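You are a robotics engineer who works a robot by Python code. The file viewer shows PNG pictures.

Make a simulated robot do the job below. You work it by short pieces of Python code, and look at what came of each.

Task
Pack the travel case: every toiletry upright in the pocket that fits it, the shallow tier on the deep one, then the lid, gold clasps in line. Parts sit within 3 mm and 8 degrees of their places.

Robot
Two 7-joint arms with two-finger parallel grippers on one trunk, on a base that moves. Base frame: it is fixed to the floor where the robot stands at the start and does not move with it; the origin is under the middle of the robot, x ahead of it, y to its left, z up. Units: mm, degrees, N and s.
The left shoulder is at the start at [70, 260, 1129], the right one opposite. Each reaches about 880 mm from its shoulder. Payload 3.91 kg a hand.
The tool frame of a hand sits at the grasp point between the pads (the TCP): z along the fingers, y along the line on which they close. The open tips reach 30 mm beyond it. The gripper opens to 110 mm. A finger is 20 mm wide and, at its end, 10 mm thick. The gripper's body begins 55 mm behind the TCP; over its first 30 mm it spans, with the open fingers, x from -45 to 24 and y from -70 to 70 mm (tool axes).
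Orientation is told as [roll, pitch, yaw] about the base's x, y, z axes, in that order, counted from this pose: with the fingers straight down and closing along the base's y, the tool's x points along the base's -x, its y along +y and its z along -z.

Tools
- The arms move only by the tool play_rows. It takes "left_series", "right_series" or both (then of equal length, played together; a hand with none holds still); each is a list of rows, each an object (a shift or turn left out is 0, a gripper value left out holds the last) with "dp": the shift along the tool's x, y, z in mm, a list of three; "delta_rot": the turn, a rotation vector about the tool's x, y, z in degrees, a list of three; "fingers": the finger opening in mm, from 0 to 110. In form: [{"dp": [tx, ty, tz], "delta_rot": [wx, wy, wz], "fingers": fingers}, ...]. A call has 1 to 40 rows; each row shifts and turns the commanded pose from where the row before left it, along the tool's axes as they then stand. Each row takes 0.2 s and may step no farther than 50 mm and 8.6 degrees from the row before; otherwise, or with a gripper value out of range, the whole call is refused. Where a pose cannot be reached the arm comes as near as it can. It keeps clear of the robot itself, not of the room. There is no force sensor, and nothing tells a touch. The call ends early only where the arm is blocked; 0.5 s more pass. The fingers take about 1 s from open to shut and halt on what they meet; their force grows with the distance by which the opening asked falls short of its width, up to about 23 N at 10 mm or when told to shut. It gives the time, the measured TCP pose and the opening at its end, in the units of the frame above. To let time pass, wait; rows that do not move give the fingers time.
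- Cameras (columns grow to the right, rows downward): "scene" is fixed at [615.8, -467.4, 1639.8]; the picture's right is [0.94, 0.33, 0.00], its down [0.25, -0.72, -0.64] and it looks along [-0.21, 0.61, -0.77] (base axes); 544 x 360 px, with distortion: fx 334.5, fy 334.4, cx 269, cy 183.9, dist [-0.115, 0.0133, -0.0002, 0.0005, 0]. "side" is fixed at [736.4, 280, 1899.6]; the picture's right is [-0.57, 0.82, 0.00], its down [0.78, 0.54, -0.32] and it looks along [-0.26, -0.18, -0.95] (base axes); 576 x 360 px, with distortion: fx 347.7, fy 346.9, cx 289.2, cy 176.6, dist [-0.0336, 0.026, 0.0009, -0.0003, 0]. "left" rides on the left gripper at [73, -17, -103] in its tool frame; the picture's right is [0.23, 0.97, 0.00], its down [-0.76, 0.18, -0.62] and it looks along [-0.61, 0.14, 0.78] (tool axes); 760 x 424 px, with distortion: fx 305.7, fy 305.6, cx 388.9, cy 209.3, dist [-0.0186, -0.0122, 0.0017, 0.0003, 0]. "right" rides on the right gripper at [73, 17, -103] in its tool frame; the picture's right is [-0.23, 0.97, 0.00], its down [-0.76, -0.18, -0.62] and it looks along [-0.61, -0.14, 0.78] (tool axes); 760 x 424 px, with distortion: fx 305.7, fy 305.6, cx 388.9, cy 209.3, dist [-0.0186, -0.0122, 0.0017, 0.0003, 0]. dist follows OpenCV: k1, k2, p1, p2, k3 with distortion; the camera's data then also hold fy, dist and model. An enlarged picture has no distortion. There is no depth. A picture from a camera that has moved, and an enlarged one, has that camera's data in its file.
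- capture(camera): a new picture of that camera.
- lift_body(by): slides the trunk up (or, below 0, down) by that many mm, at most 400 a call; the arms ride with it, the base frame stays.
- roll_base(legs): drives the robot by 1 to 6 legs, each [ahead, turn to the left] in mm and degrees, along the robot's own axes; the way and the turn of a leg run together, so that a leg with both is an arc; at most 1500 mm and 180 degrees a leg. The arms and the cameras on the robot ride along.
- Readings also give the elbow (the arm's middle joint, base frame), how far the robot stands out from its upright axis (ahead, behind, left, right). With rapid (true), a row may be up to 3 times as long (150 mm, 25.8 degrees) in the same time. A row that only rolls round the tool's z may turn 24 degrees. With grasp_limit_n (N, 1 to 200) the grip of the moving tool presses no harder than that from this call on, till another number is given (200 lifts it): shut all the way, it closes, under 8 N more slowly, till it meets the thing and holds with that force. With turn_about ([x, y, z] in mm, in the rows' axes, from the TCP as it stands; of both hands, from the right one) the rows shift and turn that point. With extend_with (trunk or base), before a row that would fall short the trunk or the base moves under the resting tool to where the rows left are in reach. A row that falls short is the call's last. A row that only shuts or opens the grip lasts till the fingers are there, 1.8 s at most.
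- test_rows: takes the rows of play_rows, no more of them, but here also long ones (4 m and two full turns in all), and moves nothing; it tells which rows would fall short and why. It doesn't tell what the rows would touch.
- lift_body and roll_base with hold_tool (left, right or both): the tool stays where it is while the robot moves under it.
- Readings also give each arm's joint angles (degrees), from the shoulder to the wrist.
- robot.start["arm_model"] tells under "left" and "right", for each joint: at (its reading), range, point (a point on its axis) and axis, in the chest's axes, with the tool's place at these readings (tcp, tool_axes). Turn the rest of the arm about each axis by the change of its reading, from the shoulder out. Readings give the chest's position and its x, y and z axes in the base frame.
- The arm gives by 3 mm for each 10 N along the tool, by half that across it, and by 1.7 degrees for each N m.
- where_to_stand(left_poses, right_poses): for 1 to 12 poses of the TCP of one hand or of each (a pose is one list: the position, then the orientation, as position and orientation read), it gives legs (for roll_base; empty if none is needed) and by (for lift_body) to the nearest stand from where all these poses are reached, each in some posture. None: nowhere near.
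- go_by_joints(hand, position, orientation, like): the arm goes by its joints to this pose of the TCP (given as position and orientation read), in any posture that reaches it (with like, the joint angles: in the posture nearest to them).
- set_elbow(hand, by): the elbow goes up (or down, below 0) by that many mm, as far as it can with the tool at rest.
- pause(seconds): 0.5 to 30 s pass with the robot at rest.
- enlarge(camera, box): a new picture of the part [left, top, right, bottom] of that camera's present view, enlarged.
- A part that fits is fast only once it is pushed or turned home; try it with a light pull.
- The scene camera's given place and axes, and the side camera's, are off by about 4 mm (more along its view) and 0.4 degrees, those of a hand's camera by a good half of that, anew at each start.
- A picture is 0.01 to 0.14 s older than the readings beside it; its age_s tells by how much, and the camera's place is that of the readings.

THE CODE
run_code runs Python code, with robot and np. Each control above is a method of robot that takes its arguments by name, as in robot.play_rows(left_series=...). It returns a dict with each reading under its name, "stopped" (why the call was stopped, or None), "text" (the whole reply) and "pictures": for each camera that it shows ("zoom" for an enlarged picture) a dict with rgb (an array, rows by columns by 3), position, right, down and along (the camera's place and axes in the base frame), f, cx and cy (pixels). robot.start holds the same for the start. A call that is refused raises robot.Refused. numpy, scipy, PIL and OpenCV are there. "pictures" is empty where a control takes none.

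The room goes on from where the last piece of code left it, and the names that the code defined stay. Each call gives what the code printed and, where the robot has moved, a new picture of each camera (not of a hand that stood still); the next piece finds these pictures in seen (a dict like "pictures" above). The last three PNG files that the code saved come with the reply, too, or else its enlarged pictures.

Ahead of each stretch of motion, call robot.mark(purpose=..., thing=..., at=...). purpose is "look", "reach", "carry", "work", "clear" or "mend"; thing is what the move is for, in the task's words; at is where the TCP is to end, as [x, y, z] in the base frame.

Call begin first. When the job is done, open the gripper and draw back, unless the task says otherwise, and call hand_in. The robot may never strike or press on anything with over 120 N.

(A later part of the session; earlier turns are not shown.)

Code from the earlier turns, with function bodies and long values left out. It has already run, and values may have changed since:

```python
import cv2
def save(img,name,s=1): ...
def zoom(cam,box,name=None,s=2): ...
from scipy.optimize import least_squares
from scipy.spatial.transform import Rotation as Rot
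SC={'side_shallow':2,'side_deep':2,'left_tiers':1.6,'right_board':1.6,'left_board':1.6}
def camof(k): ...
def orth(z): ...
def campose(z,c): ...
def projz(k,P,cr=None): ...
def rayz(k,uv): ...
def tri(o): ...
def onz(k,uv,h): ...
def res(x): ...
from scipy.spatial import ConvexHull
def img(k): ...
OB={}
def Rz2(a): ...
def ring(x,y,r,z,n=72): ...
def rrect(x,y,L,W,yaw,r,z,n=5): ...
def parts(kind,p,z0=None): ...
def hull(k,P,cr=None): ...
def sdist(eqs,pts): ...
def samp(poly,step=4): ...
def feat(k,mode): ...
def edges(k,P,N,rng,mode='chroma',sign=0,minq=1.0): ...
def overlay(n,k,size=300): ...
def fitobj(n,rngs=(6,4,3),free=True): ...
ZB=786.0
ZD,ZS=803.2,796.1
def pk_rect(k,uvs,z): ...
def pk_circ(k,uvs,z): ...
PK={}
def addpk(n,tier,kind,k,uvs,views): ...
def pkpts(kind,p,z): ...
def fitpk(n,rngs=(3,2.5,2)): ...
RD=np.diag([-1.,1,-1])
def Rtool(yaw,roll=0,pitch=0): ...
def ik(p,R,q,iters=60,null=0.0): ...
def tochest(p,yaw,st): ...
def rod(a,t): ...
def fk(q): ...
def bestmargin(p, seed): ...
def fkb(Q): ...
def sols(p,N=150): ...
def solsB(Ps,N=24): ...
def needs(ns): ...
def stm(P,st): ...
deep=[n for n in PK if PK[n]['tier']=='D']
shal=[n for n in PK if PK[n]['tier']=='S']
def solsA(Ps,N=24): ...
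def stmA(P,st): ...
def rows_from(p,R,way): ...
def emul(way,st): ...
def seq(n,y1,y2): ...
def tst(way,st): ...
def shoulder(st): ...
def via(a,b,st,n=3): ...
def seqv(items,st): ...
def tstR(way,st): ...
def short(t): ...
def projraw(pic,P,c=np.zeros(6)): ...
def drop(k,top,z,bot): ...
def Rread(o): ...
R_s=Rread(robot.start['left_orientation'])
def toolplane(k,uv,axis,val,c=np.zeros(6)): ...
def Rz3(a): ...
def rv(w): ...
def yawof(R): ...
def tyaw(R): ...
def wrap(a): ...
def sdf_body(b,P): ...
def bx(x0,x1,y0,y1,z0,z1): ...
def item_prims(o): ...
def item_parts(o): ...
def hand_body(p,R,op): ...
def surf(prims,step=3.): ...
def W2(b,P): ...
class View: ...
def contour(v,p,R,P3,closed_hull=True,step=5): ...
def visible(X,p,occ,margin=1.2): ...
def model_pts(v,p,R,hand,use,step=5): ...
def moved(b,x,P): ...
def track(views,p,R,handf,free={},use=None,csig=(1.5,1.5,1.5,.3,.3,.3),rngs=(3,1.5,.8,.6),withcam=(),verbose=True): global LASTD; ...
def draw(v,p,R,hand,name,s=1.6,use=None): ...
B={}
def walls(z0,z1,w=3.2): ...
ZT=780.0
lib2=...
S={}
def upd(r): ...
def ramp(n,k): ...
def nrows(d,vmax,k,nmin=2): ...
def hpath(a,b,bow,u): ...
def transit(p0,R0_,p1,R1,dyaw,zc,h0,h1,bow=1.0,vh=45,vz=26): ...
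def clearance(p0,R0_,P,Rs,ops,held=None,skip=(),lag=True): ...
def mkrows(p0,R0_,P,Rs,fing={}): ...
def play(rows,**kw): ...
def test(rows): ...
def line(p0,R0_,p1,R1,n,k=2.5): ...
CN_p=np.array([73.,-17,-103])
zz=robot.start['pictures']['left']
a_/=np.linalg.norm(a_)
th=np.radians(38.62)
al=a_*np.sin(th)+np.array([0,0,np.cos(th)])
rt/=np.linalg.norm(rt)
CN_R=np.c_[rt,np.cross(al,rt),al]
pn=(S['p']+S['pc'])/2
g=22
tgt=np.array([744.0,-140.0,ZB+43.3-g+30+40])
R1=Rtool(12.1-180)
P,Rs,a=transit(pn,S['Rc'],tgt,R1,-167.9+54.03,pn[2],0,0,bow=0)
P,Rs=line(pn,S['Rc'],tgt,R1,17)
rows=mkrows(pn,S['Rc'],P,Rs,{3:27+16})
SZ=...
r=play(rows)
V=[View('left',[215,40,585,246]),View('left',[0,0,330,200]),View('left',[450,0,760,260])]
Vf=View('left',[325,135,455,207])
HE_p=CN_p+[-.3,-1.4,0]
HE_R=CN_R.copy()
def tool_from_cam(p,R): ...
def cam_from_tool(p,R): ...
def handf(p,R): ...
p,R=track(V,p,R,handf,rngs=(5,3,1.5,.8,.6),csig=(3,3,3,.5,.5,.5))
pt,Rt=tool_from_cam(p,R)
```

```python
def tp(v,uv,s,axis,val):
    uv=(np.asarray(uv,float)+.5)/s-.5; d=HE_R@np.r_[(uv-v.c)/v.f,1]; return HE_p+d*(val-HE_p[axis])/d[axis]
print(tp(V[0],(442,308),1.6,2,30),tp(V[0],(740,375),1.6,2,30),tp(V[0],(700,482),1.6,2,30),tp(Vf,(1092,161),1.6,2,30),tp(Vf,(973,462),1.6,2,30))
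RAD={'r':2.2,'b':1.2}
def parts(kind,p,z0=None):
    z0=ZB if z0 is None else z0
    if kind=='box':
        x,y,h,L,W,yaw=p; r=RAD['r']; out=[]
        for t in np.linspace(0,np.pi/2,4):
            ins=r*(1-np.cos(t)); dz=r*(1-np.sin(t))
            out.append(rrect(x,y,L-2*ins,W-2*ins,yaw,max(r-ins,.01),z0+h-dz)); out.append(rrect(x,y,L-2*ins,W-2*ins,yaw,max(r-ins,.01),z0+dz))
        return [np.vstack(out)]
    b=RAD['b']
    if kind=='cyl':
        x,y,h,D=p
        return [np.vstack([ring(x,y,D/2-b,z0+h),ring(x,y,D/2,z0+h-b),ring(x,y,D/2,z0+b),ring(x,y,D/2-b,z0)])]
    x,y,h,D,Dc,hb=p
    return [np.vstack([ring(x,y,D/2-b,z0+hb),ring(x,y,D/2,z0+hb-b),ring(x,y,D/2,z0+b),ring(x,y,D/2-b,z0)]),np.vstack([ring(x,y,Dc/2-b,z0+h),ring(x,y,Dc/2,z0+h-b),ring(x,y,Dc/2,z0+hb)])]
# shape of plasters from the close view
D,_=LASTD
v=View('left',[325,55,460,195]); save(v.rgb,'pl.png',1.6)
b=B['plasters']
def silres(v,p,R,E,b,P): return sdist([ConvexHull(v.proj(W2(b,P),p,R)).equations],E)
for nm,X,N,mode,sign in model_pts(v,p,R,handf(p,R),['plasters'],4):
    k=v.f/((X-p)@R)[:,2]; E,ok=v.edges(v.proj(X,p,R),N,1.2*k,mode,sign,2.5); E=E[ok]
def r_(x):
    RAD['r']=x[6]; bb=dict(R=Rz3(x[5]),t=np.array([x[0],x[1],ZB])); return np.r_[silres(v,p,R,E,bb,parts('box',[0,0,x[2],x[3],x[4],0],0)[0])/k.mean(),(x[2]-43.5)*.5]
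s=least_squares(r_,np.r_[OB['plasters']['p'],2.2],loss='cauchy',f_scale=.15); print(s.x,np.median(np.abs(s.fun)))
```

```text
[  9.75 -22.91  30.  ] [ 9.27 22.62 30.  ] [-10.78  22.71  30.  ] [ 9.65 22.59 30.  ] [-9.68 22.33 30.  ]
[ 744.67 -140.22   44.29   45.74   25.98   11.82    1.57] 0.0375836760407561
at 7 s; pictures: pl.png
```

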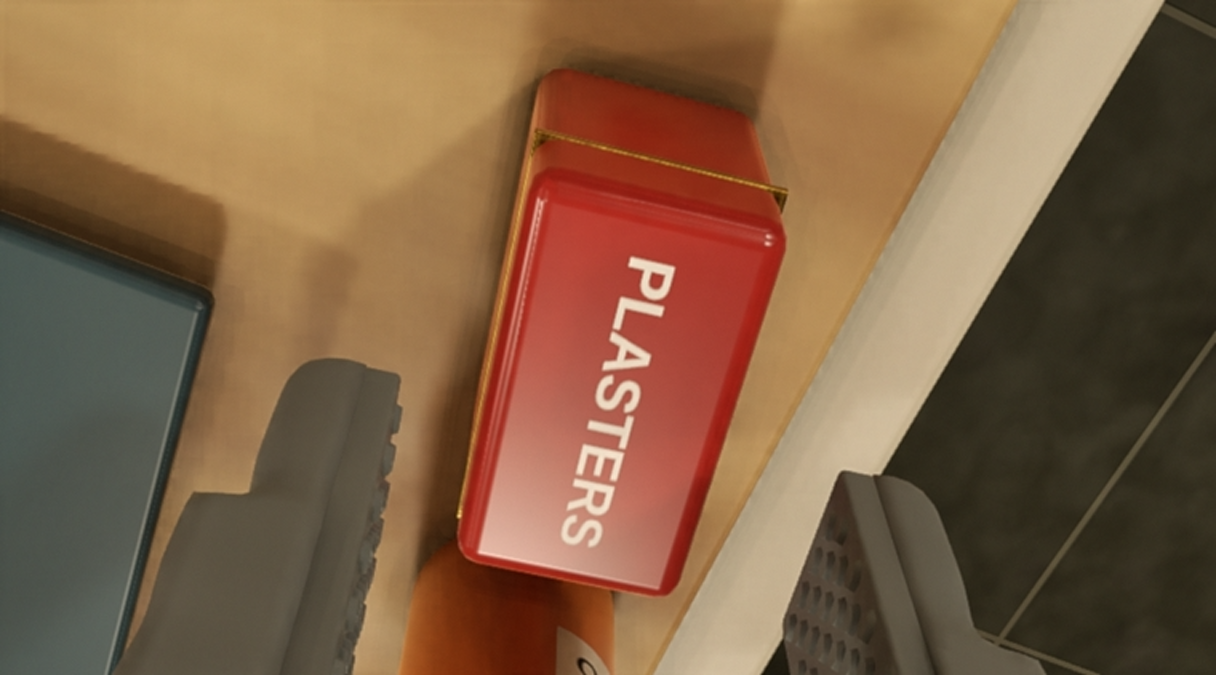

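```python
RAD['r']=1.6; RAD['b']=1.2
for n,o in OB.items():
    p_=o['p'].copy()
    if o['kind']=='box': p_[3:5]=np.array(SZ[n])-4; fr=[0,1,2,5]
    elif o['kind']=='cyl': p_[3]=SZ[n]-3; fr=[0,1,2]
    else: p_[3]=SZ[n]-3; fr=[0,1,2,4,5]
    def r_(x):
        q=p_.copy(); q[fr]=x[:-1]
        return np.concatenate([sdist([hull(k,P)[1] for P in parts(o['kind'],q)],o['E'][k])-x[-1] for k in o['E']])
    s=least_squares(r_,np.r_[p_[fr],1.],loss='cauchy',f_scale=1.); p_[fr]=s.x[:-1]; o['p']=p_; print(n,p_,round(s.x[-1],2))
OB['plasters']['p']=np.array([744.6,-140.2,44,46,26,11.9])
def setbody(n,keep=False):
    o=OB[n]; d=dict(prims=item_prims(o),parts=item_parts(o),cen=np.array([0,0,o['p'][2]/2]),rad=75)
    if not keep: d.update(R=Rz3(o['p'][5] if o['kind']=='box' else 0),t=np.r_[o['p'][:2],ZB])
    B[n].update(d)
for n in OB: setbody(n)
def width(n): return OB[n]['p'][4] if OB[n]['kind']=='box' else OB[n]['p'][3]
def eul(R): return Rot.from_matrix(R@RD).as_euler('xyz',degrees=True)
S['pt'],S['Rt']=pt,Rt
g=22; tgt=B['plasters']['t']+[0,0,44-g+30]; R1=Rtool(11.9-180)
P,Rs=line(pt,Rt,tgt,R1,5,2)
print(clearance(pt,Rt,P,Rs,[43]*5))
r=play(mkrows(pt,Rt,P,Rs))
OFF=np.array([-3.7,-.3,-2.]); OFFR=Rz3(-.35)
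def look(free={},withcam=(),use=None,guess=None,rngs=(3,1.5,.8,.6),csig=(1.5,1.5,1.5,.25,.25,.25),pic=None):
    global V,OFF
    V=[View('left',[260,30,540,230]),View('left',[0,0,290,220]),View('left',[500,0,760,270])]
    pm=(S['p']+S['pc'])/2
    p,R=cam_from_tool(*(guess if guess is not None else (pm+OFF,OFFR@S['Rc'])))
    for n in withcam:
        pt,Rt=tool_from_cam(p,R); B[n]['R']=Rt@S['hR']; B[n]['t']=pt+Rt@S['ht']
    p,R=track(V,p,R,handf,free=free,withcam=withcam,use=use,rngs=rngs,csig=csig)
    S['pt'],S['Rt']=tool_from_cam(p,R); S['cp'],S['cR']=p,R
    print('  tool by vision',S['pt'],eul(S['Rt']),'minus reading',S['pt']-pm,eul(S['Rt'])-eul(S['Rc']))
    LOG.append((pm,S['Rc'],S['pt'],S['Rt'],list(S['st'])))
    if pic: draw(V[0],p,R,handf(p,R),pic)
LOG=[]
look(pic='v0'); print(tgt)
```

```text
soap [524.72 198.61  33.15  55.    35.    64.24] 1.75
lenses [405.99  29.69  18.73  52.    26.    70.36] 1.06
floss [549.57  96.37  42.51  32.    14.     1.67] 1.58
scent [646.76 115.32  52.57  38.    20.    72.73] 1.52
shadow [717.77 134.59  17.88  66.    42.    43.38] 2.13
buffer [771.59  45.1   20.32  60.    20.    33.35] 2.35
plasters [ 743.99 -139.99   43.1    46.     26.     12.09] 1.34
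pills [ 591.11 -148.26   18.66   34.     34.     69.8 ] 3.65
powder [438.95 177.39  17.68  57.  ] 0.9
lips [416.33 116.48  54.57  18.  ] 0.78
nail [479.82 116.23  54.5   24.    14.14  30.73] 1.61
blush [619.8  187.39  16.73  47.  ] 1.78
buds [728.8  228.46  55.42  37.  ] 0.14
night [765.03 -16.64  38.91  51.  ] 1.34
shampoo [ 688.78 -149.83   56.11   31.     24.35   42.47] 1.57
balm [416.2  -90.92  18.63  34.  ] 1.1
eyes [ 419.8  -164.09   21.59   27.  ] 0.93
wax [ 486.13 -150.55   35.37   44.  ] 3.35
[(8.1, 'hand', 'plasters', 2)]
t 8.2 stop None read [ 746.6 -140.3  841.3] [0.0, 0.0, -168.1] camTCP [ 747.83 -140.66  839.98] [   0.14    0.12 -168.12] op 43.5 q [-62, 140, 17, 80, -39, 29, 16] chest z 1129.7
  track dcam [-0.12  0.7   0.38  0.04 -0.1   0.23] {} | n 559 mad 0.11
  tool by vision [ 743.72 -140.28  838.87] [   0.12    0.23 -168.24] minus reading [-3.5   0.2  -1.77] [-0.01  0.11 -0.12]
[ 744.6 -140.2  838. ]
at 8 s; pictures: scene, left, side, v0.png
```

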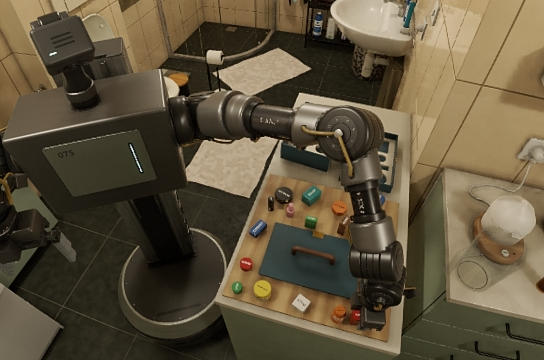

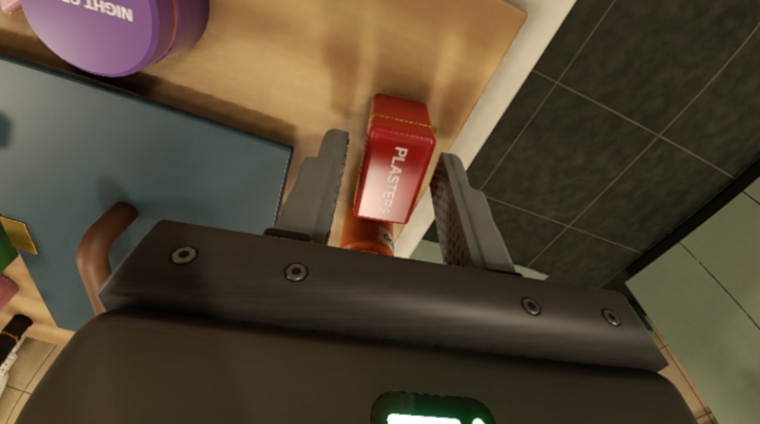

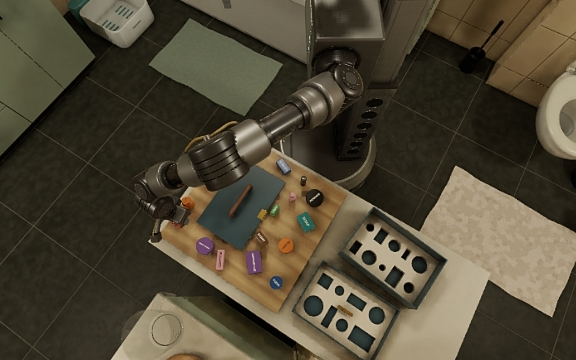

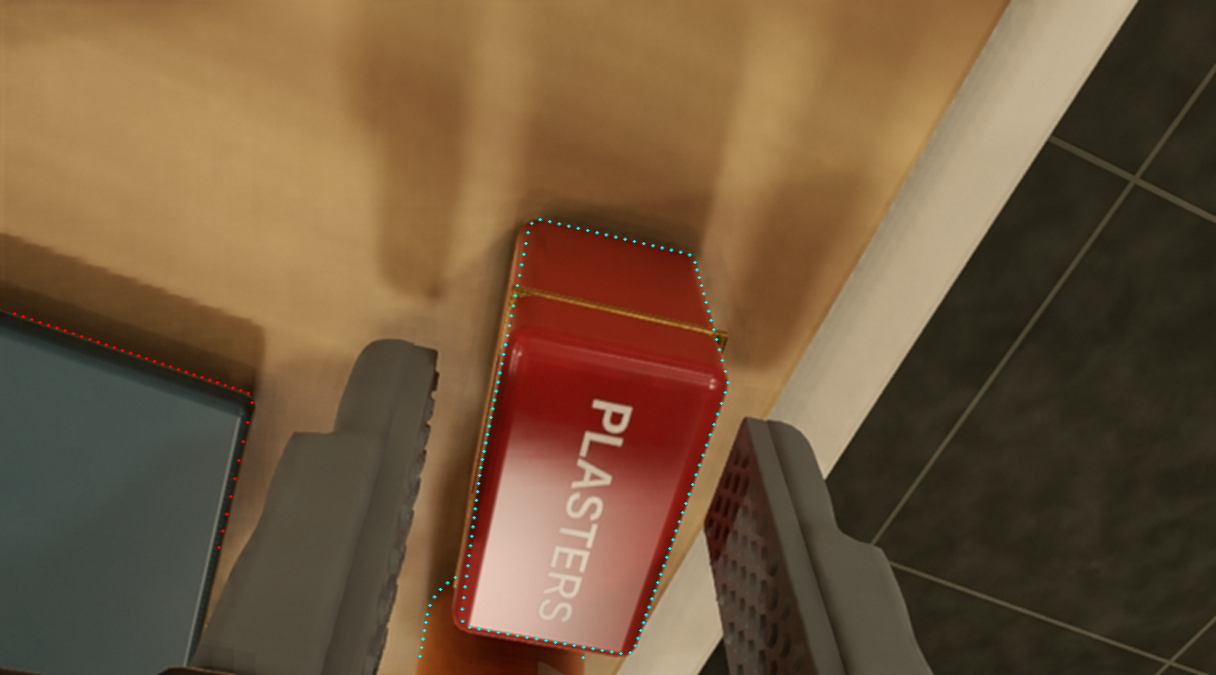

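```python
r=play([{'fingers':0}])
v=View('left',[335,85,455,235]); save(v.rgb,'pl.png',1.8)
look(free={'plasters':np.array([1,1,.1,.3,.3,1])},pic='v0')
```

```text
t 9.3 stop None read [ 746.6 -140.4  839.9] [0.0, 0.0, -168.1] camTCP [ 747.28 -140.97  840.52] [   0.14    0.09 -168.12] op 27.1 q [-62, 140, 17, 81, -39, 29, 16] chest z 1129.7
  track dcam [ 0.23  1.31  1.07 -0.06  0.03  0.38] {'plasters': [-0.32, -0.11, 0.0, -0.04, -0.03, 0.23]} | n 454 mad 0.07
  tool by vision [ 743.63 -140.22  839.36] [   0.19    0.05 -168.09] minus reading [-3.31  0.46 -0.85] [ 0.05 -0.04  0.03]
at 9 s; pictures: scene, left, side, pl.png, v0.png
```

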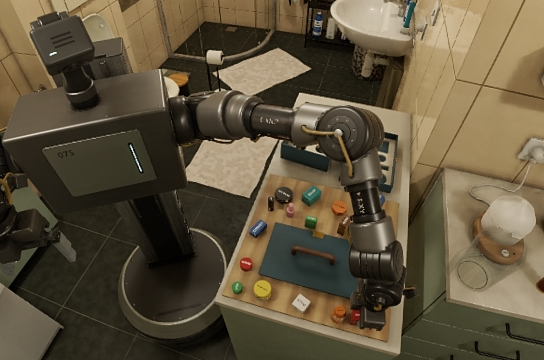

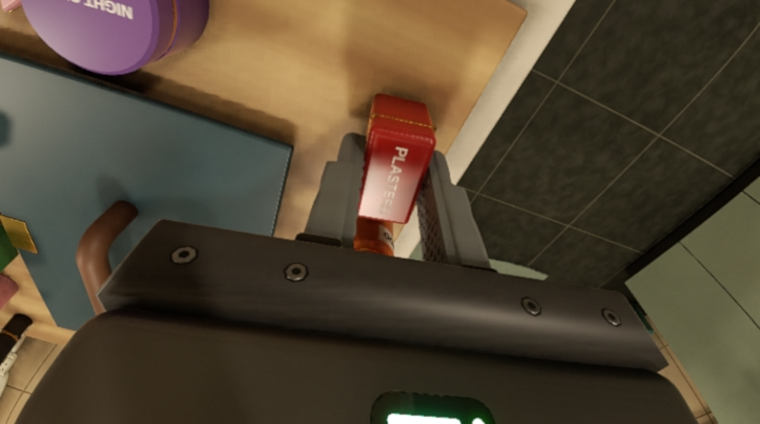

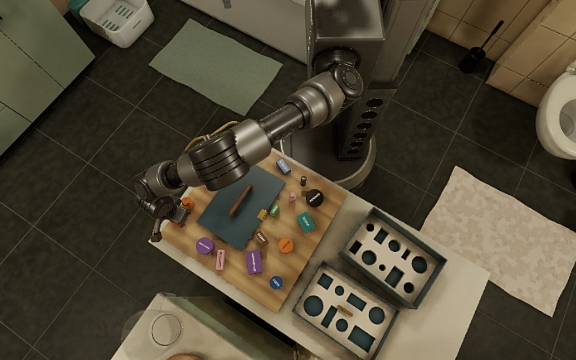

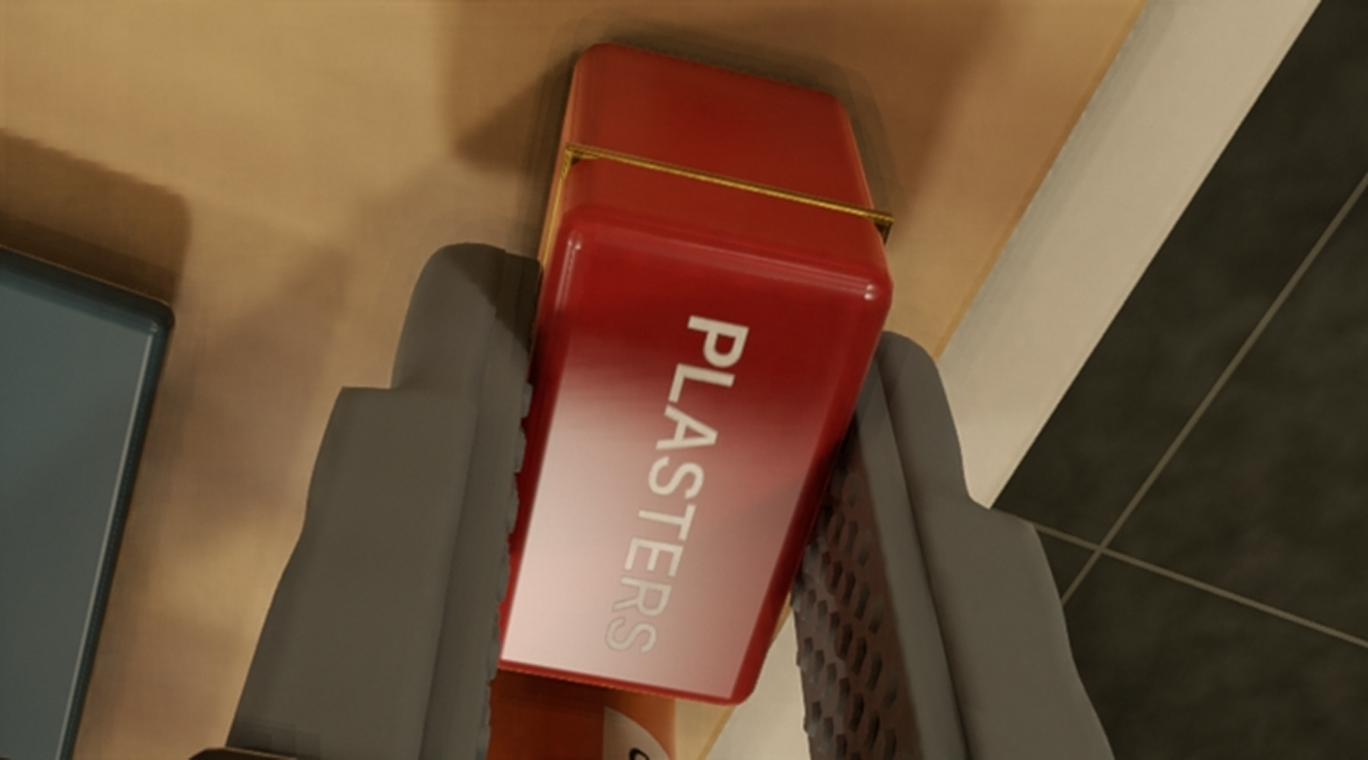

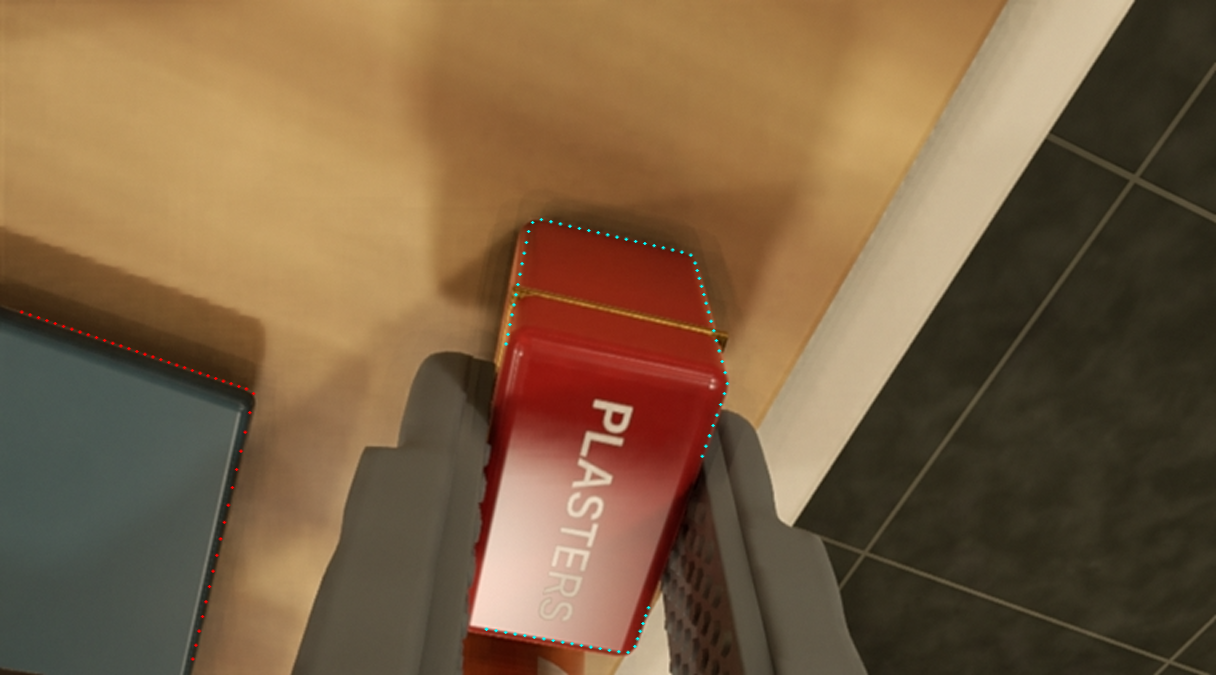

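```python
p,R=S['cp'],S['cR']; v=V[0]
for nm,X,N,mode,sign in model_pts(v,p,R,handf(p,R),['plasters'],3):
    k=v.f/((X-p)@R)[:,2]; E,ok=v.edges(v.proj(X,p,R),N,1.2*k,mode,sign,2.5); E=E[ok&(N[:,0]>-.6)]
E=np.vstack([E,(np.array([[517,235],[511,270],[507,300],[499,350]])+.5)/1.6-.5])
def r_(x):
    RAD['r']=x[4]; bb=dict(R=Rz3(x[3]),t=np.array([x[0],x[1],ZB])); return np.r_[silres(v,p,R,E,bb,parts('box',[0,0,x[2],47,27,0],0)[0])/k.mean(),(x[2]-43.5)*.3]
s=least_squares(r_,[744.3,-140.3,44,12,2.2],loss='cauchy',f_scale=.15); print(s.x,np.median(np.abs(s.fun)),s.fun[-5:])
print('in tool',(np.r_[s.x[:2],ZB]-S['pt'])@S['Rt'])
RAD['r']=2.2
for n,o in OB.items():
    if o['kind']=='box':
        p_=o['p'].copy(); p_[3:5]=np.array(SZ[n])-3; fr=[0,1,2,5]
        def r_(x):
            q=p_.copy(); q[fr]=x[:-1]
            return np.concatenate([sdist([hull(k,P)[1] for P in parts(o['kind'],q)],o['E'][k])-x[-1] for k in o['E']])
        s2=least_squares(r_,np.r_[p_[fr],1.],loss='cauchy',f_scale=1.); p_[fr]=s2.x[:-1]; o['p']=p_; print(n,p_,round(s2.x[-1],2)); setbody(n)
```

```text
[ 744.   -140.19   43.72   12.23    2.44] 0.03629180456553958 [0.79 0.67 0.4  0.15 0.07]
in tool [ 0.33 -0.13 53.36]
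soap [524.76 198.6   33.48  56.    36.    64.29] 0.37
lenses [406.01  29.69  18.85  53.    27.    70.4 ] -0.16
floss [549.66  96.27  42.9   33.    15.     1.82] 0.24
scent [646.75 115.21  52.99  39.    21.    73.27] 0.23
shadow [717.73 134.54  18.08  67.    43.    43.42] 0.92
buffer [771.54  45.07  20.42  61.    21.    33.37] 1.27
plasters [ 743.97 -140.01   43.21   47.     27.     12.11] 0.2
pills [ 591.09 -148.34   19.19   35.     35.     69.84] 1.85
at 9 s; pictures: none, as the robot has not moved
```

```python
RAD['r']=2.4
OB['plasters']['p']=np.array([744.0,-140.19,43.7,47,27,12.1])
for n in OB: setbody(n)
def sethold(n):
    b=B[n]; S['held']=n; S['hR']=S['Rt'].T@b['R']; S['ht']=S['Rt'].T@(b['t']-S['pt'])
    e=Rot.from_matrix(Rz3(-yawof(RD@S['hR']))@RD@S['hR']).as_rotvec(degrees=True)
    print('  in hand',S['ht'],'yaw',round(yawof(RD@S['hR']),2),'tilt',e[:2])
def goal(n,yaw,gap):
    """tool pose that puts the held item's foot gap mm above the pocket floor; yaw = wanted tool yaw (snapped for boxes)"""
    k=PK[n]; t=B[k['tier']]; c=W2(t,np.r_[k['loc'][:2],t['floor']+gap]); rel=yawof(RD@S['hR'])
    iy=yaw+rel
    if k['kind']=='rect':
        base=yawof(t['R'])+k['lyaw']; m=90 if n=='pills' else 180; iy=base+m*np.round((iy-base)/m)
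    Rt=Rz3(iy)@S['hR'].T
    return c-Rt@S['ht'],Rt
def depth(n): t=B[PK[n]['tier']]; return t['foam']-t['floor']
def carry(n,yaw,dyaw=None,above=6,zfoot=None,h0=35,h1=None,bow=1.0,go=True):
    tier=PK[n]['tier']; p1,R1=goal(n,yaw,depth(n)+above); p0,R0_=S['pt'],S['Rt']
    if dyaw is None: dyaw=wrap(tyaw(R1)-tyaw(R0_))
    zfoot=zfoot or (872 if tier=='D' else 858); zc=zfoot+S['ht'][2]
    if h1 is None: h1=(858 if tier=='D' else 830)+S['ht'][2]-p1[2]
    P,Rs,a=transit(p0,R0_,p1,R1,dyaw,zc,h0,h1,bow)
    rows=mkrows(p0,R0_,P,Rs); cl=clearance(p0,R0_,P,Rs,[round(S['op'])]*len(P),held=(n,S['hR'],S['ht']))
    t=test(rows+[{'dp':[0,0,depth(n)+above]},{'dp':[0,0,-50]}]); print('carry',n,len(rows),'rows',t,cl)
    if not go or t!='ok' or (cl and cl[0][0]<1.5): print('NOT RUN'); return False
    robot.mark(purpose='carry',thing=NAME[n],at=(p1-[0,0,depth(n)+above]).round().tolist())
    play(rows); S['goal']=(p1,R1); return True
NAME={'plasters':'plasters','night':'night cream','shampoo':'shampoo','wax':'hair wax','floss':'floss','soap':'soap','buds':'cotton buds','scent':'scent','lips':'lipstick','nail':'nail polish','buffer':'buffer','shadow':'eye shadow','blush':'blush','pills':'pills','lenses':'lenses','powder':'powder','eyes':'eye cream','balm':'balm'}
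sethold('plasters')
if carry('plasters',-184):
    look(free={'plasters':np.array([.5,.5,.3,.3,.3,.3])},withcam=['plasters'],rngs=(5,3,1.5,.8,.6),csig=(3,3,3,.3,.3,.3),pic='v0'); print('goal',S['goal'][0],eul(S['goal'][1]))
    print({k:(len(v),round(np.median(np.abs(v)),2)) for k,v in LASTD[1].items()})
```

```text
in hand [ 0.33 -0.13 53.36] yaw -179.81 tilt [0.19 0.05]
carry plasters 27 rows ok [(17.0, 'held', 'shampoo', 0)]
t 15.2 stop None read [424.2 419.  863.8] [-0.1, 0.1, 176.2] camTCP [427.27 419.53 863.29] [  0.01   0.17 176.36] op 27.1 q [22, 136, -127, 126, 6, 6, -65] chest z 1129.6
  track dcam [3.22 1.13 1.57 0.23 0.21 0.09] {'plasters': [-0.11, 0.02, 0.21, -0.02, -0.06, 0.06]} | n 984 mad 0.14
  tool by vision [424.9  420.39 863.33] [ -0.2   -0.05 176.1 ] minus reading [-0.83  1.13 -0.21] [-0.21 -0.22 -0.26]
goal [424.03 419.99 862.56] [  0.19   0.05 176.01]
{'plasters': (137, np.float64(0.2)), 'D:scent': (70, np.float64(0.13)), 'D:floss': (109, np.float64(0.07)), 'D:buds': (166, np.float64(0.08)), 'D:plasters': (44, np.float64(0.11)), 'D:nail': (74, np.float64(0.18)), 'D:soap': (48, np.float64(0.02)), 'D:night': (107, np.float64(0.15)), 'soap': (41, np.float64(0.26)), 'lenses': (5, np.float64(0.06)), 'powder': (84, np.float64(0.3)), 'lips': (56, np.float64(0.38)), 'D:wax': (43, np.float64(0.22))}
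at 15 s; pictures: scene, left, side, v0.png
```

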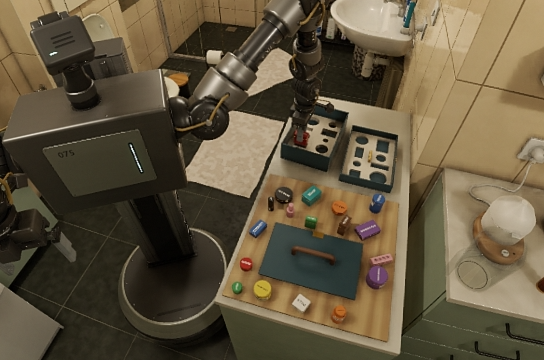

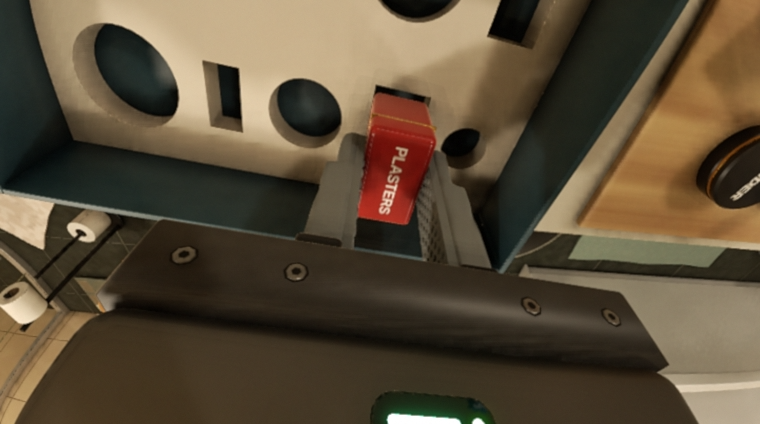

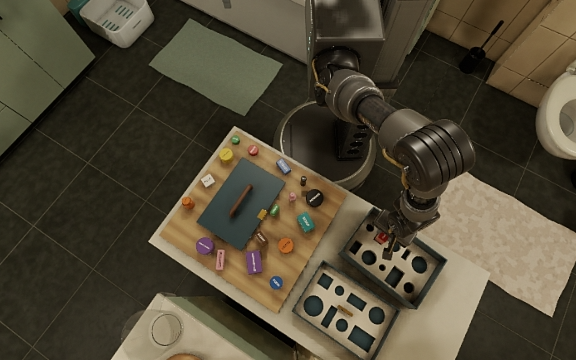

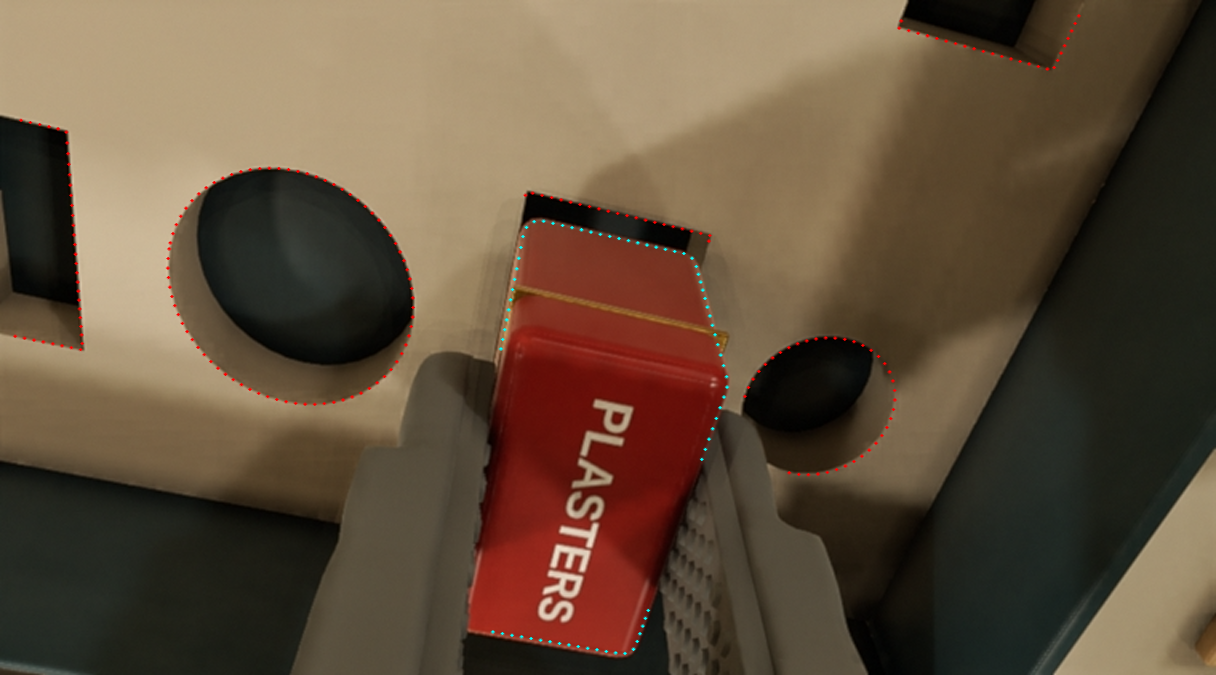

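```python
def floorfit(v,n,uvs,s=1.6):
    t=B[PK[n]['tier']]; E=(np.array(uvs,float)+.5)/s-.5
    def r_(x):
        P_=t['rims'][n][0].copy(); P_[:,2]=x[0]; return sdist([ConvexHull(v.proj(W2(t,P_),S['cp'],S['cR'])).equations],E)
    s_=least_squares(r_,[5.]); return s_.x,s_.fun
print(floorfit(V[0],'buds',[(200,250),(240,325),(310,364),(360,358)]),floorfit(V[0],'floss',[(15,293),(75,303)]),floorfit(V[0],'nail',[(790,431),(850,405)]))
def lower(n,gap=.4,nrow=5):
    sethold(n); p1,R1=goal(n,tyaw(S['Rt']),gap); p0,R0_=S['pt'],S['Rt']
    print('  correction',p1-p0,Rot.from_matrix(R1@R0_.T).as_rotvec(degrees=True))
    lat=np.linalg.norm((p1-p0)[:2]); free=max(p0[2]-p1[2]+gap-depth(n),0)
    ra=Rot.from_matrix(R1@R0_.T).as_rotvec(); tot=p0[2]-p1[2]
    zs=[min(1.0,free*.2),min(3,free*.5)]; us=[.8,1.]
    if lat>1.5: zs=[.3,min(1.2,free*.25),min(3,free*.5)]; us=[.6,1,1]
    k=nrow-2; zs+=list(zs[-1]+(tot-zs[-1])*np.sin(np.pi/2*np.arange(1,k+1)/k)**1.3); us+=[1]*k
    P=[np.r_[p0[:2]+(p1-p0)[:2]*u,p0[2]-z] for z,u in zip(zs,us)]; Rs=[Rot.from_rotvec(ra*u).as_matrix()@R0_ for u in us]
    play(mkrows(p0,R0_,P,Rs)); B[n]['in']=PK[n]['tier']; S['goal']=(p1,R1)
    look(free={n:np.array([.5,.5,.5,.3,.3,.3])},withcam=[n],guess=(p1,R1),pic='v0'); report(n)
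def report(n):
    t=B[PK[n]['tier']]; l=(B[n]['t']-t['t'])@t['R']-np.r_[PK[n]['loc'][:2],t['floor']]
    print('  ',n,'off pocket centre/floor',l,'yaw',round(wrap(yawof(B[n]['R'])-yawof(t['R'])),1))
```

```text
(array([6.57]), array([-0.96, -0.64,  1.57, -0.2 ])) (array([7.31]), array([ 0.8, -0.8])) (array([6.42]), array([ 0.42, -0.41]))
at 15 s; pictures: none, as the robot has not moved
```

```python
B['D']['floor']=6.8
lower('plasters')
```

```text
in hand [ 0.25 -0.13 53.15] yaw -179.76 tilt [ 0.17 -0.02]
  correction [ -0.74  -0.43 -22.98] [-0.38 -0.01 -0.14]
t 16.5 stop None read [424.6 417.5 840. ] [0.5, 0.3, 176.3] camTCP [425.   417.82 840.27] [  0.46   0.29 176.21] op 27.1 q [25, 133, -130, 124, 6, 4, -65] chest z 1129.6
  track dcam [-0.09  0.27  0.58 -0.07 -0.14  0.06] {'plasters': [-0.15, 0.02, 0.16, -0.03, 0.02, 0.02]} | n 905 mad 0.11
  tool by vision [424.34 420.04 840.77] [  0.23   0.13 176.02] minus reading [-0.46  2.38  0.63] [-0.23 -0.16 -0.19]
   plasters off pocket centre/floor [-0.14 -0.02  0.98] yaw -179.9
at 17 s; pictures: scene, left, side, v0.png
```

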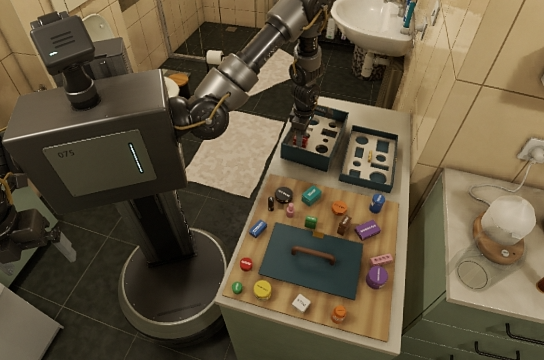

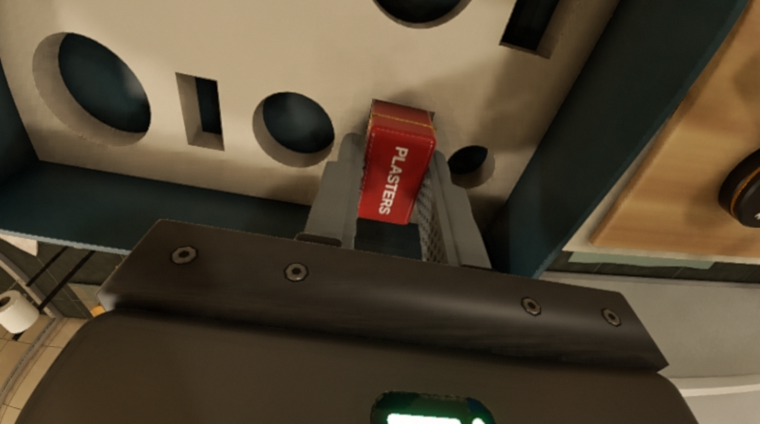

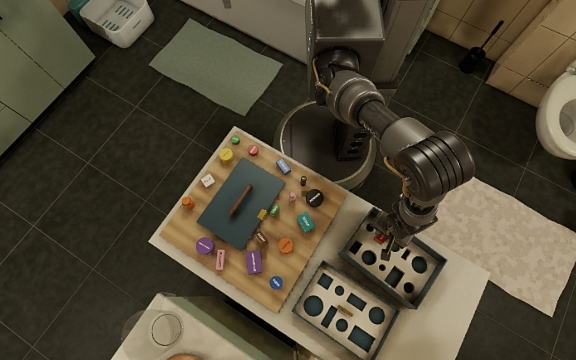

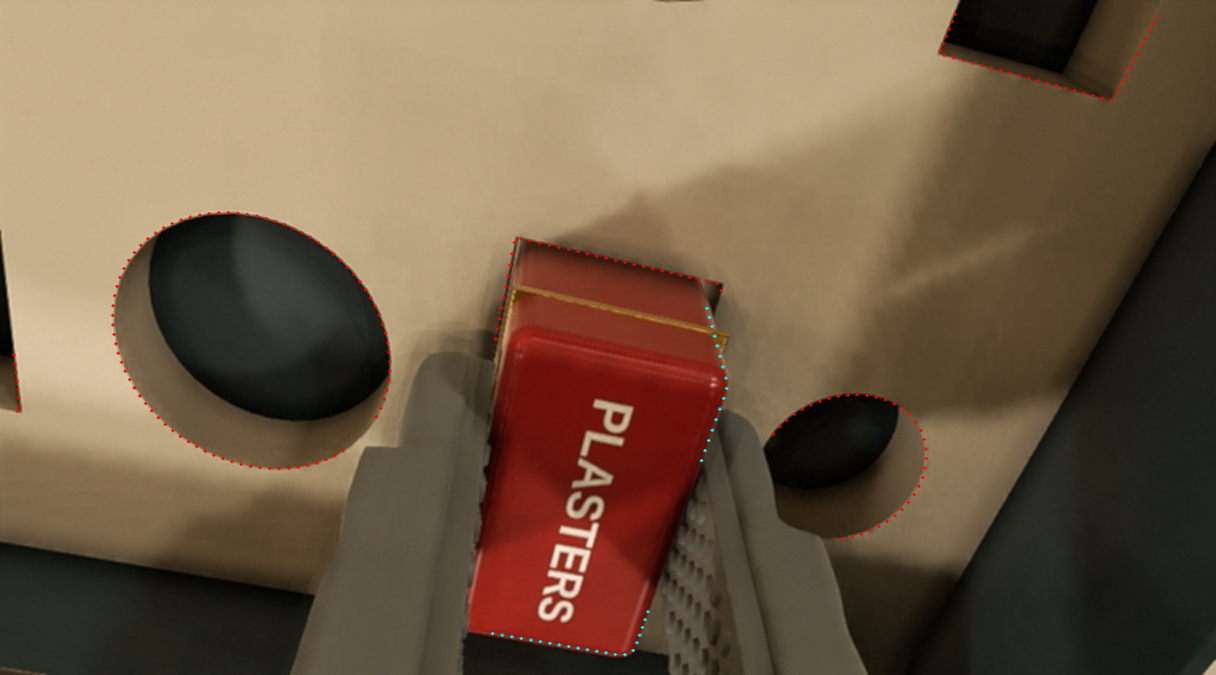

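```python
def release(extra=6):
    n=S['held']; robot.mark(purpose='clear',thing=NAME.get(n,n),at=S['pt'].round().tolist())
    play([{'fingers':float(round(S['op']+extra,1))}]); S['held']=None
    if n in OB:
        t=B[PK[n]['tier']]; B[n]['t'][2]=t['t'][2]+t['floor']; B[n]['R']=Rz3(yawof(B[n]['R']))
        pt,Rt=S['pt'],S['Rt']; look(free={n:np.array([.7,.7,.7,.3,.3,.5])},guess=(pt,Rt),csig=(.5,.5,.5,.1,.1,.1)); report(n)
release()
GD={'night':19,'shampoo':30,'wax':16,'floss':22,'soap':14,'buds':22,'scent':22,'lips':22,'nail':33}
for n in shal: GD[n]=OB[n]['p'][2]-9.3
def static(n,yaw,where,op):
    h=OB[n]['p'][2]
    if where=='pick': p=B[n]['t']+[0,0,h-GD[n]+30]
    else: t=B[PK[n]['tier']]; p=W2(t,np.r_[PK[n]['loc'][:2],t['floor']+h-GD[n]+30])
    X=surf(hand_body(0,0,op)['prims'][2:],3)@Rtool(yaw).T+p
    return min(sdf_body(b,X).min() for m,b in B.items() if m!=n and np.linalg.norm((b['t']-p)[:2])<250)
def table(n):
    if OB[n]['kind']=='box':
        y=wrap(yawof(B[n]['R'])); y2=yawof(B[PK[n]['tier']]['R'])+PK[n]['lyaw']
        print(n,'pick',round(y,1),round(static(n,y,'pick',width(n)+14),1),'place',round(wrap(y2),1),round(static(n,y2,'place',width(n)+6),1),'| across length',round(static(n,y+90,'pick',OB[n]['p'][3]+14),1),round(static(n,y2+90,'place',OB[n]['p'][3]+6),1))
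    else:
        ys=range(-255,-89,15); print(n,'pick ',{y:int(static(n,y,'pick',width(n)+14)) for y in ys}); print(n,'place',{y:int(static(n,y,'place',width(n)+6)) for y in ys})
import copy
Bsave=copy.deepcopy(B)
for n in ['night','shampoo','wax','floss','soap','buds','scent','buffer','shadow','blush','pills','lips','nail','powder','lenses','balm','eyes']:
    table(n); t=B[PK[n]['tier']]; B[n]['t']=W2(t,np.r_[PK[n]['loc'][:2],t['floor']]); B[n]['R']=t['R']@Rz3(PK[n].get('lyaw',0))
B=Bsave
```

```text
t 17.3 stop None read [424.6 417.3 840.1] [0.5, 0.2, 176.3] camTCP [424.96 417.63 840.29] [  0.45   0.27 176.21] op 33.1 q [25, 133, -130, 124, 6, 4, -65] chest z 1129.7
  track dcam [-0.17 -0.41 -0.46  0.   -0.02  0.  ] {'plasters': [-0.06, -0.36, 0.24, -0.05, 0.01, -0.01]} | n 942 mad 0.11
  tool by vision [424.2  419.62 840.28] [  0.23   0.14 176.02] minus reading [-0.58  2.16  0.08] [-0.22 -0.13 -0.19]
   plasters off pocket centre/floor [-0.1   0.36  0.24] yaw -179.9
night pick  {-255: 9, -240: 9, -225: 11, -210: 9, -195: 1, -180: -1, -165: -1, -150: -1, -135: 6, -120: 10, -105: 9, -90: 9}
night place {-255: 0, -240: 2, -225: 3, -210: -1, -195: -1, -180: -1, -165: -1, -150: 0, -135: 4, -120: 0, -105: 0, -90: 0}
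shampoo pick  {-255: 41, -240: 34, -225: 29, -210: 26, -195: 25, -180: 26, -165: 25, -150: 25, -135: 28, -120: 32, -105: 38, -90: 42}
shampoo place {-255: 9, -240: 5, -225: 1, -210: -1, -195: -1, -180: -1, -165: -1, -150: 0, -135: 3, -120: 9, -105: 9, -90: 9}
wax pick  {-255: 14, -240: 13, -225: 14, -210: 10, -195: 9, -180: 9, -165: 9, -150: 9, -135: 12, -120: 17, -105: 15, -90: 13}
wax place {-255: 2, -240: 5, -225: 10, -210: 17, -195: 26, -180: 31, -165: 21, -150: 13, -135: 7, -120: 3, -105: 2, -90: 3}
floss pick 1.8 9.4 place -3.8 4.1 | across length 14.9 9.6
soap pick 64.3 28.1 place -3.8 3.0 | across length 30.4 -1.3
buds pick  {-255: 46, -240: 39, -225: 31, -210: 25, -195: 23, -180: 24, -165: 23, -150: 26, -135: 33, -120: 41, -105: 47, -90: 53}
buds place {-255: 6, -240: 8, -225: 5, -210: 2, -195: 2, -180: 3, -165: 2, -150: 3, -135: 7, -120: 6, -105: 6, -90: 6}
scent pick 73.3 15.1 place -3.8 -1.0 | across length 19.5 6.6
buffer pick 33.4 33.9 place 1.2 26.1 | across length 10.4 -3.0
shadow pick 43.4 29.4 place 91.2 5.1 | across length 11.4 2.2
blush pick  {-255: 91, -240: 82, -225: 74, -210: 70, -195: 67, -180: 68, -165: 67, -150: 68, -135: 72, -120: 79, -105: 87, -90: 97}
blush place {-255: 2, -240: 3, -225: 6, -210: 2, -195: 2, -180: 2, -165: 2, -150: 2, -135: 5, -120: 3, -105: 2, -90: 3}
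pills pick 69.8 25.8 place 1.2 2.2 | across length 12.8 8.9
lips pick  {-255: 21, -240: 17, -225: 16, -210: 17, -195: 17, -180: 16, -165: 17, -150: 20, -135: 24, -120: 23, -105: 23, -90: 25}
lips place {-255: 10, -240: 6, -225: 3, -210: 2, -195: 3, -180: 4, -165: 2, -150: 2, -135: 4, -120: 8, -105: 12, -90: 15}
nail pick  {-255: 31, -240: 25, -225: 21, -210: 18, -195: 17, -180: 15, -165: 14, -150: 15, -135: 14, -120: 14, -105: 18, -90: 23}
nail place {-255: 9, -240: 3, -225: 0, -210: -1, -195: -1, -180: -1, -165: -1, -150: 0, -135: 0, -120: 6, -105: 12, -90: 13}
powder pick  {-255: 96, -240: 85, -225: 77, -210: 68, -195: 62, -180: 62, -165: 62, -150: 63, -135: 68, -120: 75, -105: 85, -90: 96}
powder place {-255: 1, -240: 2, -225: 4, -210: 2, -195: 0, -180: 1, -165: 0, -150: 2, -135: 3, -120: 2, -105: 1, -90: 2}
lenses pick 70.4 12.2 place 91.2 9.6 | across length 18.3 6.2
balm pick  {-255: 4, -240: 5, -225: 8, -210: 13, -195: 20, -180: 24, -165: 23, -150: 17, -135: 9, -120: 6, -105: 4, -90: 5}
balm place {-255: 4, -240: 4, -225: 4, -210: 1, -195: 1, -180: 2, -165: 1, -150: 1, -135: 4, -120: 5, -105: 4, -90: 5}
eyes pick  {-255: 41, -240: 37, -225: 37, -210: 38, -195: 36, -180: 38, -165: 43, -150: 51, -135: 57, -120: 61, -105: 55, -90: 48}
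eyes place {-255: 11, -240: 11, -225: 6, -210: 4, -195: 4, -180: 5, -165: 4, -150: 4, -135: 6, -120: 10, -105: 11, -90: 11}
at 17 s; pictures: scene, left, side, 281_zoom.png, 282_zoom.png, 283_zoom.png
```

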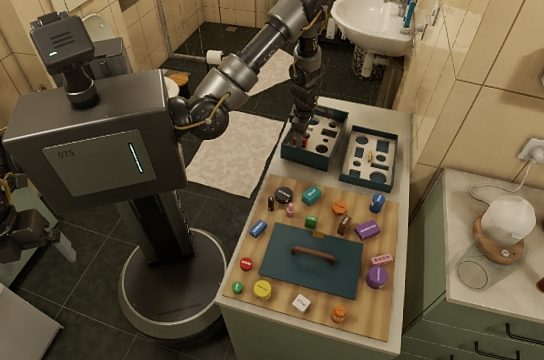

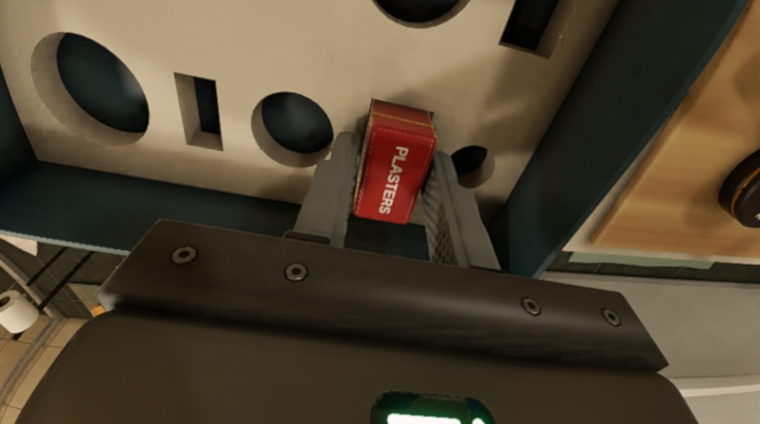

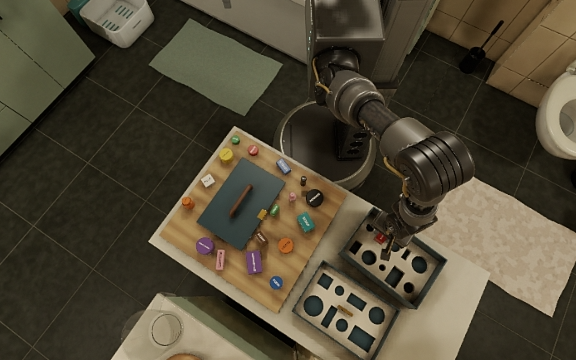

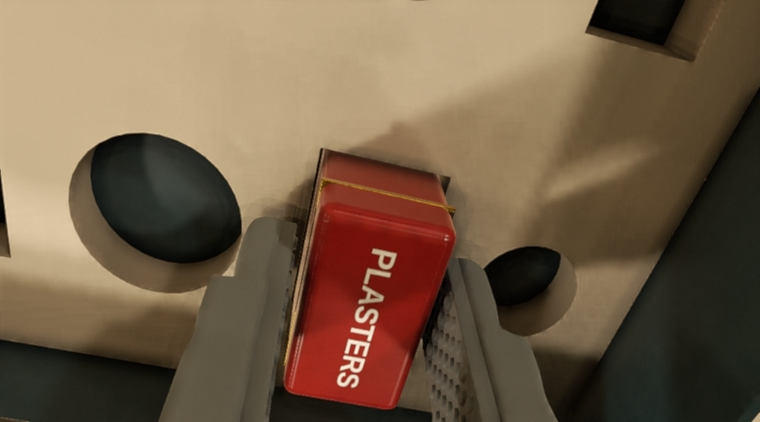

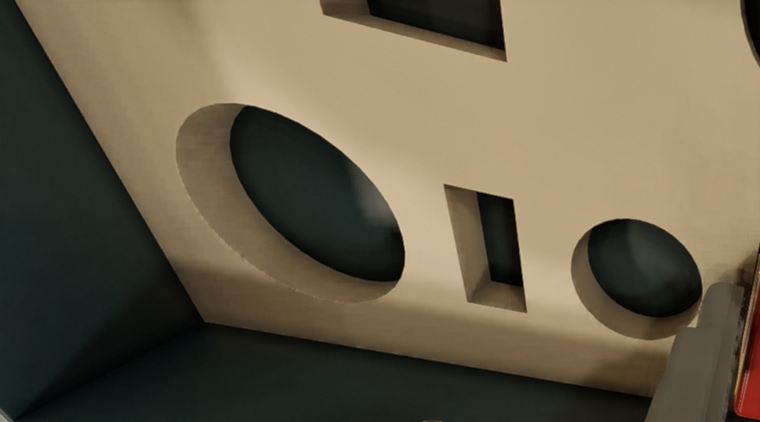

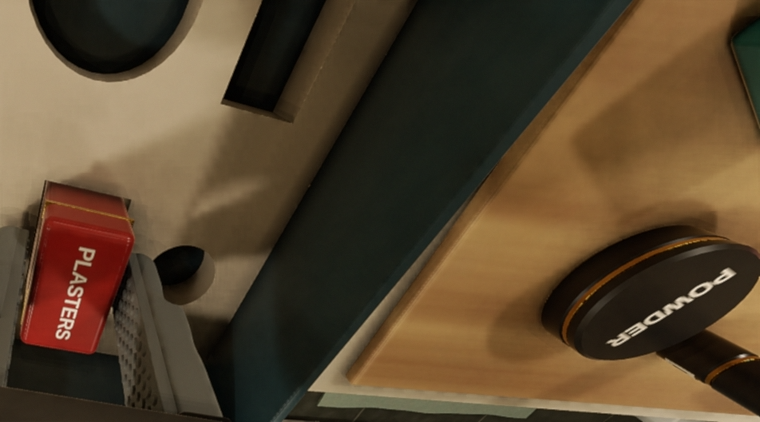

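```python
def fetch(n,yaw,dyaw=None,ztip=880,h0=None,h1=None,bow=1.0,extra=14,across=False,go=True):
    h=OB[n]['p'][2]; p1=B[n]['t']+[0,0,h-GD[n]+30]; p0,R0_=S['pt'],S['Rt']
    if OB[n]['kind']=='box':
        base=yawof(B[n]['R'])+(90 if across else 0); m=90 if n=='pills' else 180; yaw=base+m*np.round((yaw-base)/m)
    w=OB[n]['p'][3] if across else width(n); R1=Rtool(yaw)
    if dyaw is None: dyaw=wrap(yaw-tyaw(R0_))
    if h0 is None: h0=(863 if p0[0]<575 else 834)+30-p0[2]
    if h1 is None: h1=max(GD[n]+22,38)
    P,Rs,a=transit(p0,R0_,p1,R1,dyaw,ztip+30,h0,h1,bow)
    rows=mkrows(p0,R0_,P,Rs,{a+2:w+extra}); ops=[round(S['op'])]*(a+2)+[round(w+extra)]*(len(P)-a-2)
    cl=clearance(p0,R0_,P,Rs,ops); t=test(rows); print('fetch',n,len(rows),'rows',t,cl)
    if not go or t!='ok' or (cl and cl[0][0]<1.2): print('NOT RUN'); return False
    robot.mark(purpose='reach',thing=NAME[n],at=p1.round().tolist())
    r=play(rows); S['goal']=(p1,R1)
    look(free={n:np.array([.7,.7,.1,.1,.1,.7])},guess=(p1,R1),csig=(2,2,1.5,.3,.3,.3),rngs=(4,2.5,1.5,.8,.6),pic='v0')
    print('  item in tool',(B[n]['t']-S['pt'])@S['Rt'],'want z',round(h-GD[n]+30,1)); return r['stopped'] is None
def grip(n):
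    h=OB[n]['p'][2]; e=(B[n]['t']-S['pt'])@S['Rt']-[0,0,h-GD[n]+30]; rows=[]; p1=S['pt']; R1=S['Rt']
    dy=(wrap(yawof(B[n]['R'])-tyaw(S['Rt']))+45)%90-45 if OB[n]['kind']=='box' else 0
    if abs(e[1])>1.3 or abs(e[0])>2 or abs(dy)>1.5 or abs(e[2])>(1.0 if PK[n]['tier']=='S' else 1.8):
        p1=S['pt']+S['Rt']@e; R1=Rz3(dy)@S['Rt']; rows=mkrows(S['pt'],S['Rt'],[p1],[R1]); print('  corrected by',e,dy)
    play(rows+[{'fingers':0}])
    b=B[n]; q=(b['t']-p1)@R1; b['t']=b['t']-R1[:,1]*(q[1]+.1); b['t'][2]=ZB
    if OB[n]['kind']=='box': b['R']=Rz3(-((wrap(yawof(b['R'])-tyaw(R1))+45)%90-45)+.15)@b['R']
    look(free={n:np.array([.4,.4,.1,.15,.15,.3])},guess=(p1,R1),csig=(.6,.6,.6,.15,.15,.15),rngs=(2,1.2,.8,.6),pic='v1'); sethold(n)
def hover(n,pic='v2'):
    look(free={n:np.array([.4,.4,.3,.3,.3,.3])},withcam=[n],guess=S['goal'],rngs=(4,2.5,1.5,.8,.6),csig=(2,2,2,.3,.3,.3),pic=pic,use=['D','S',n]+[m for m in OB if B[m].get('in')]); report(n)
if fetch('night',-229): pass
```

```text
fetch night 25 rows ok [(2.8, 'hand', 'plasters', 1), (6.9, 'hand', 'night', 23), (11.1, 'hand', 'L', 27)]
t 23.4 stop None read [765.9 -18.  837.4] [0.3, -0.2, 131.2] camTCP [767.15 -18.68 836.85] [  0.33  -0.04 131.18] op 64.9 q [-51, 134, -7, 88, -23, 28, -48] chest z 1128.7
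  track dcam [-1.76 -0.58 -0.74 -0.27  0.1   0.13] {'night': [-1.18, 0.59, 0.0, 0.0, -0.0, -0.01]} | n 514 mad 0.16
  tool by vision [763.   -17.84 835.08] [  0.25   0.14 131.13] minus reading [-3.53  0.5  -2.04] [-0.07  0.18 -0.05]
  item in tool [-0.91 -2.04 49.07] want z 49.9
at 23 s; pictures: scene, left, side, v0.png
```

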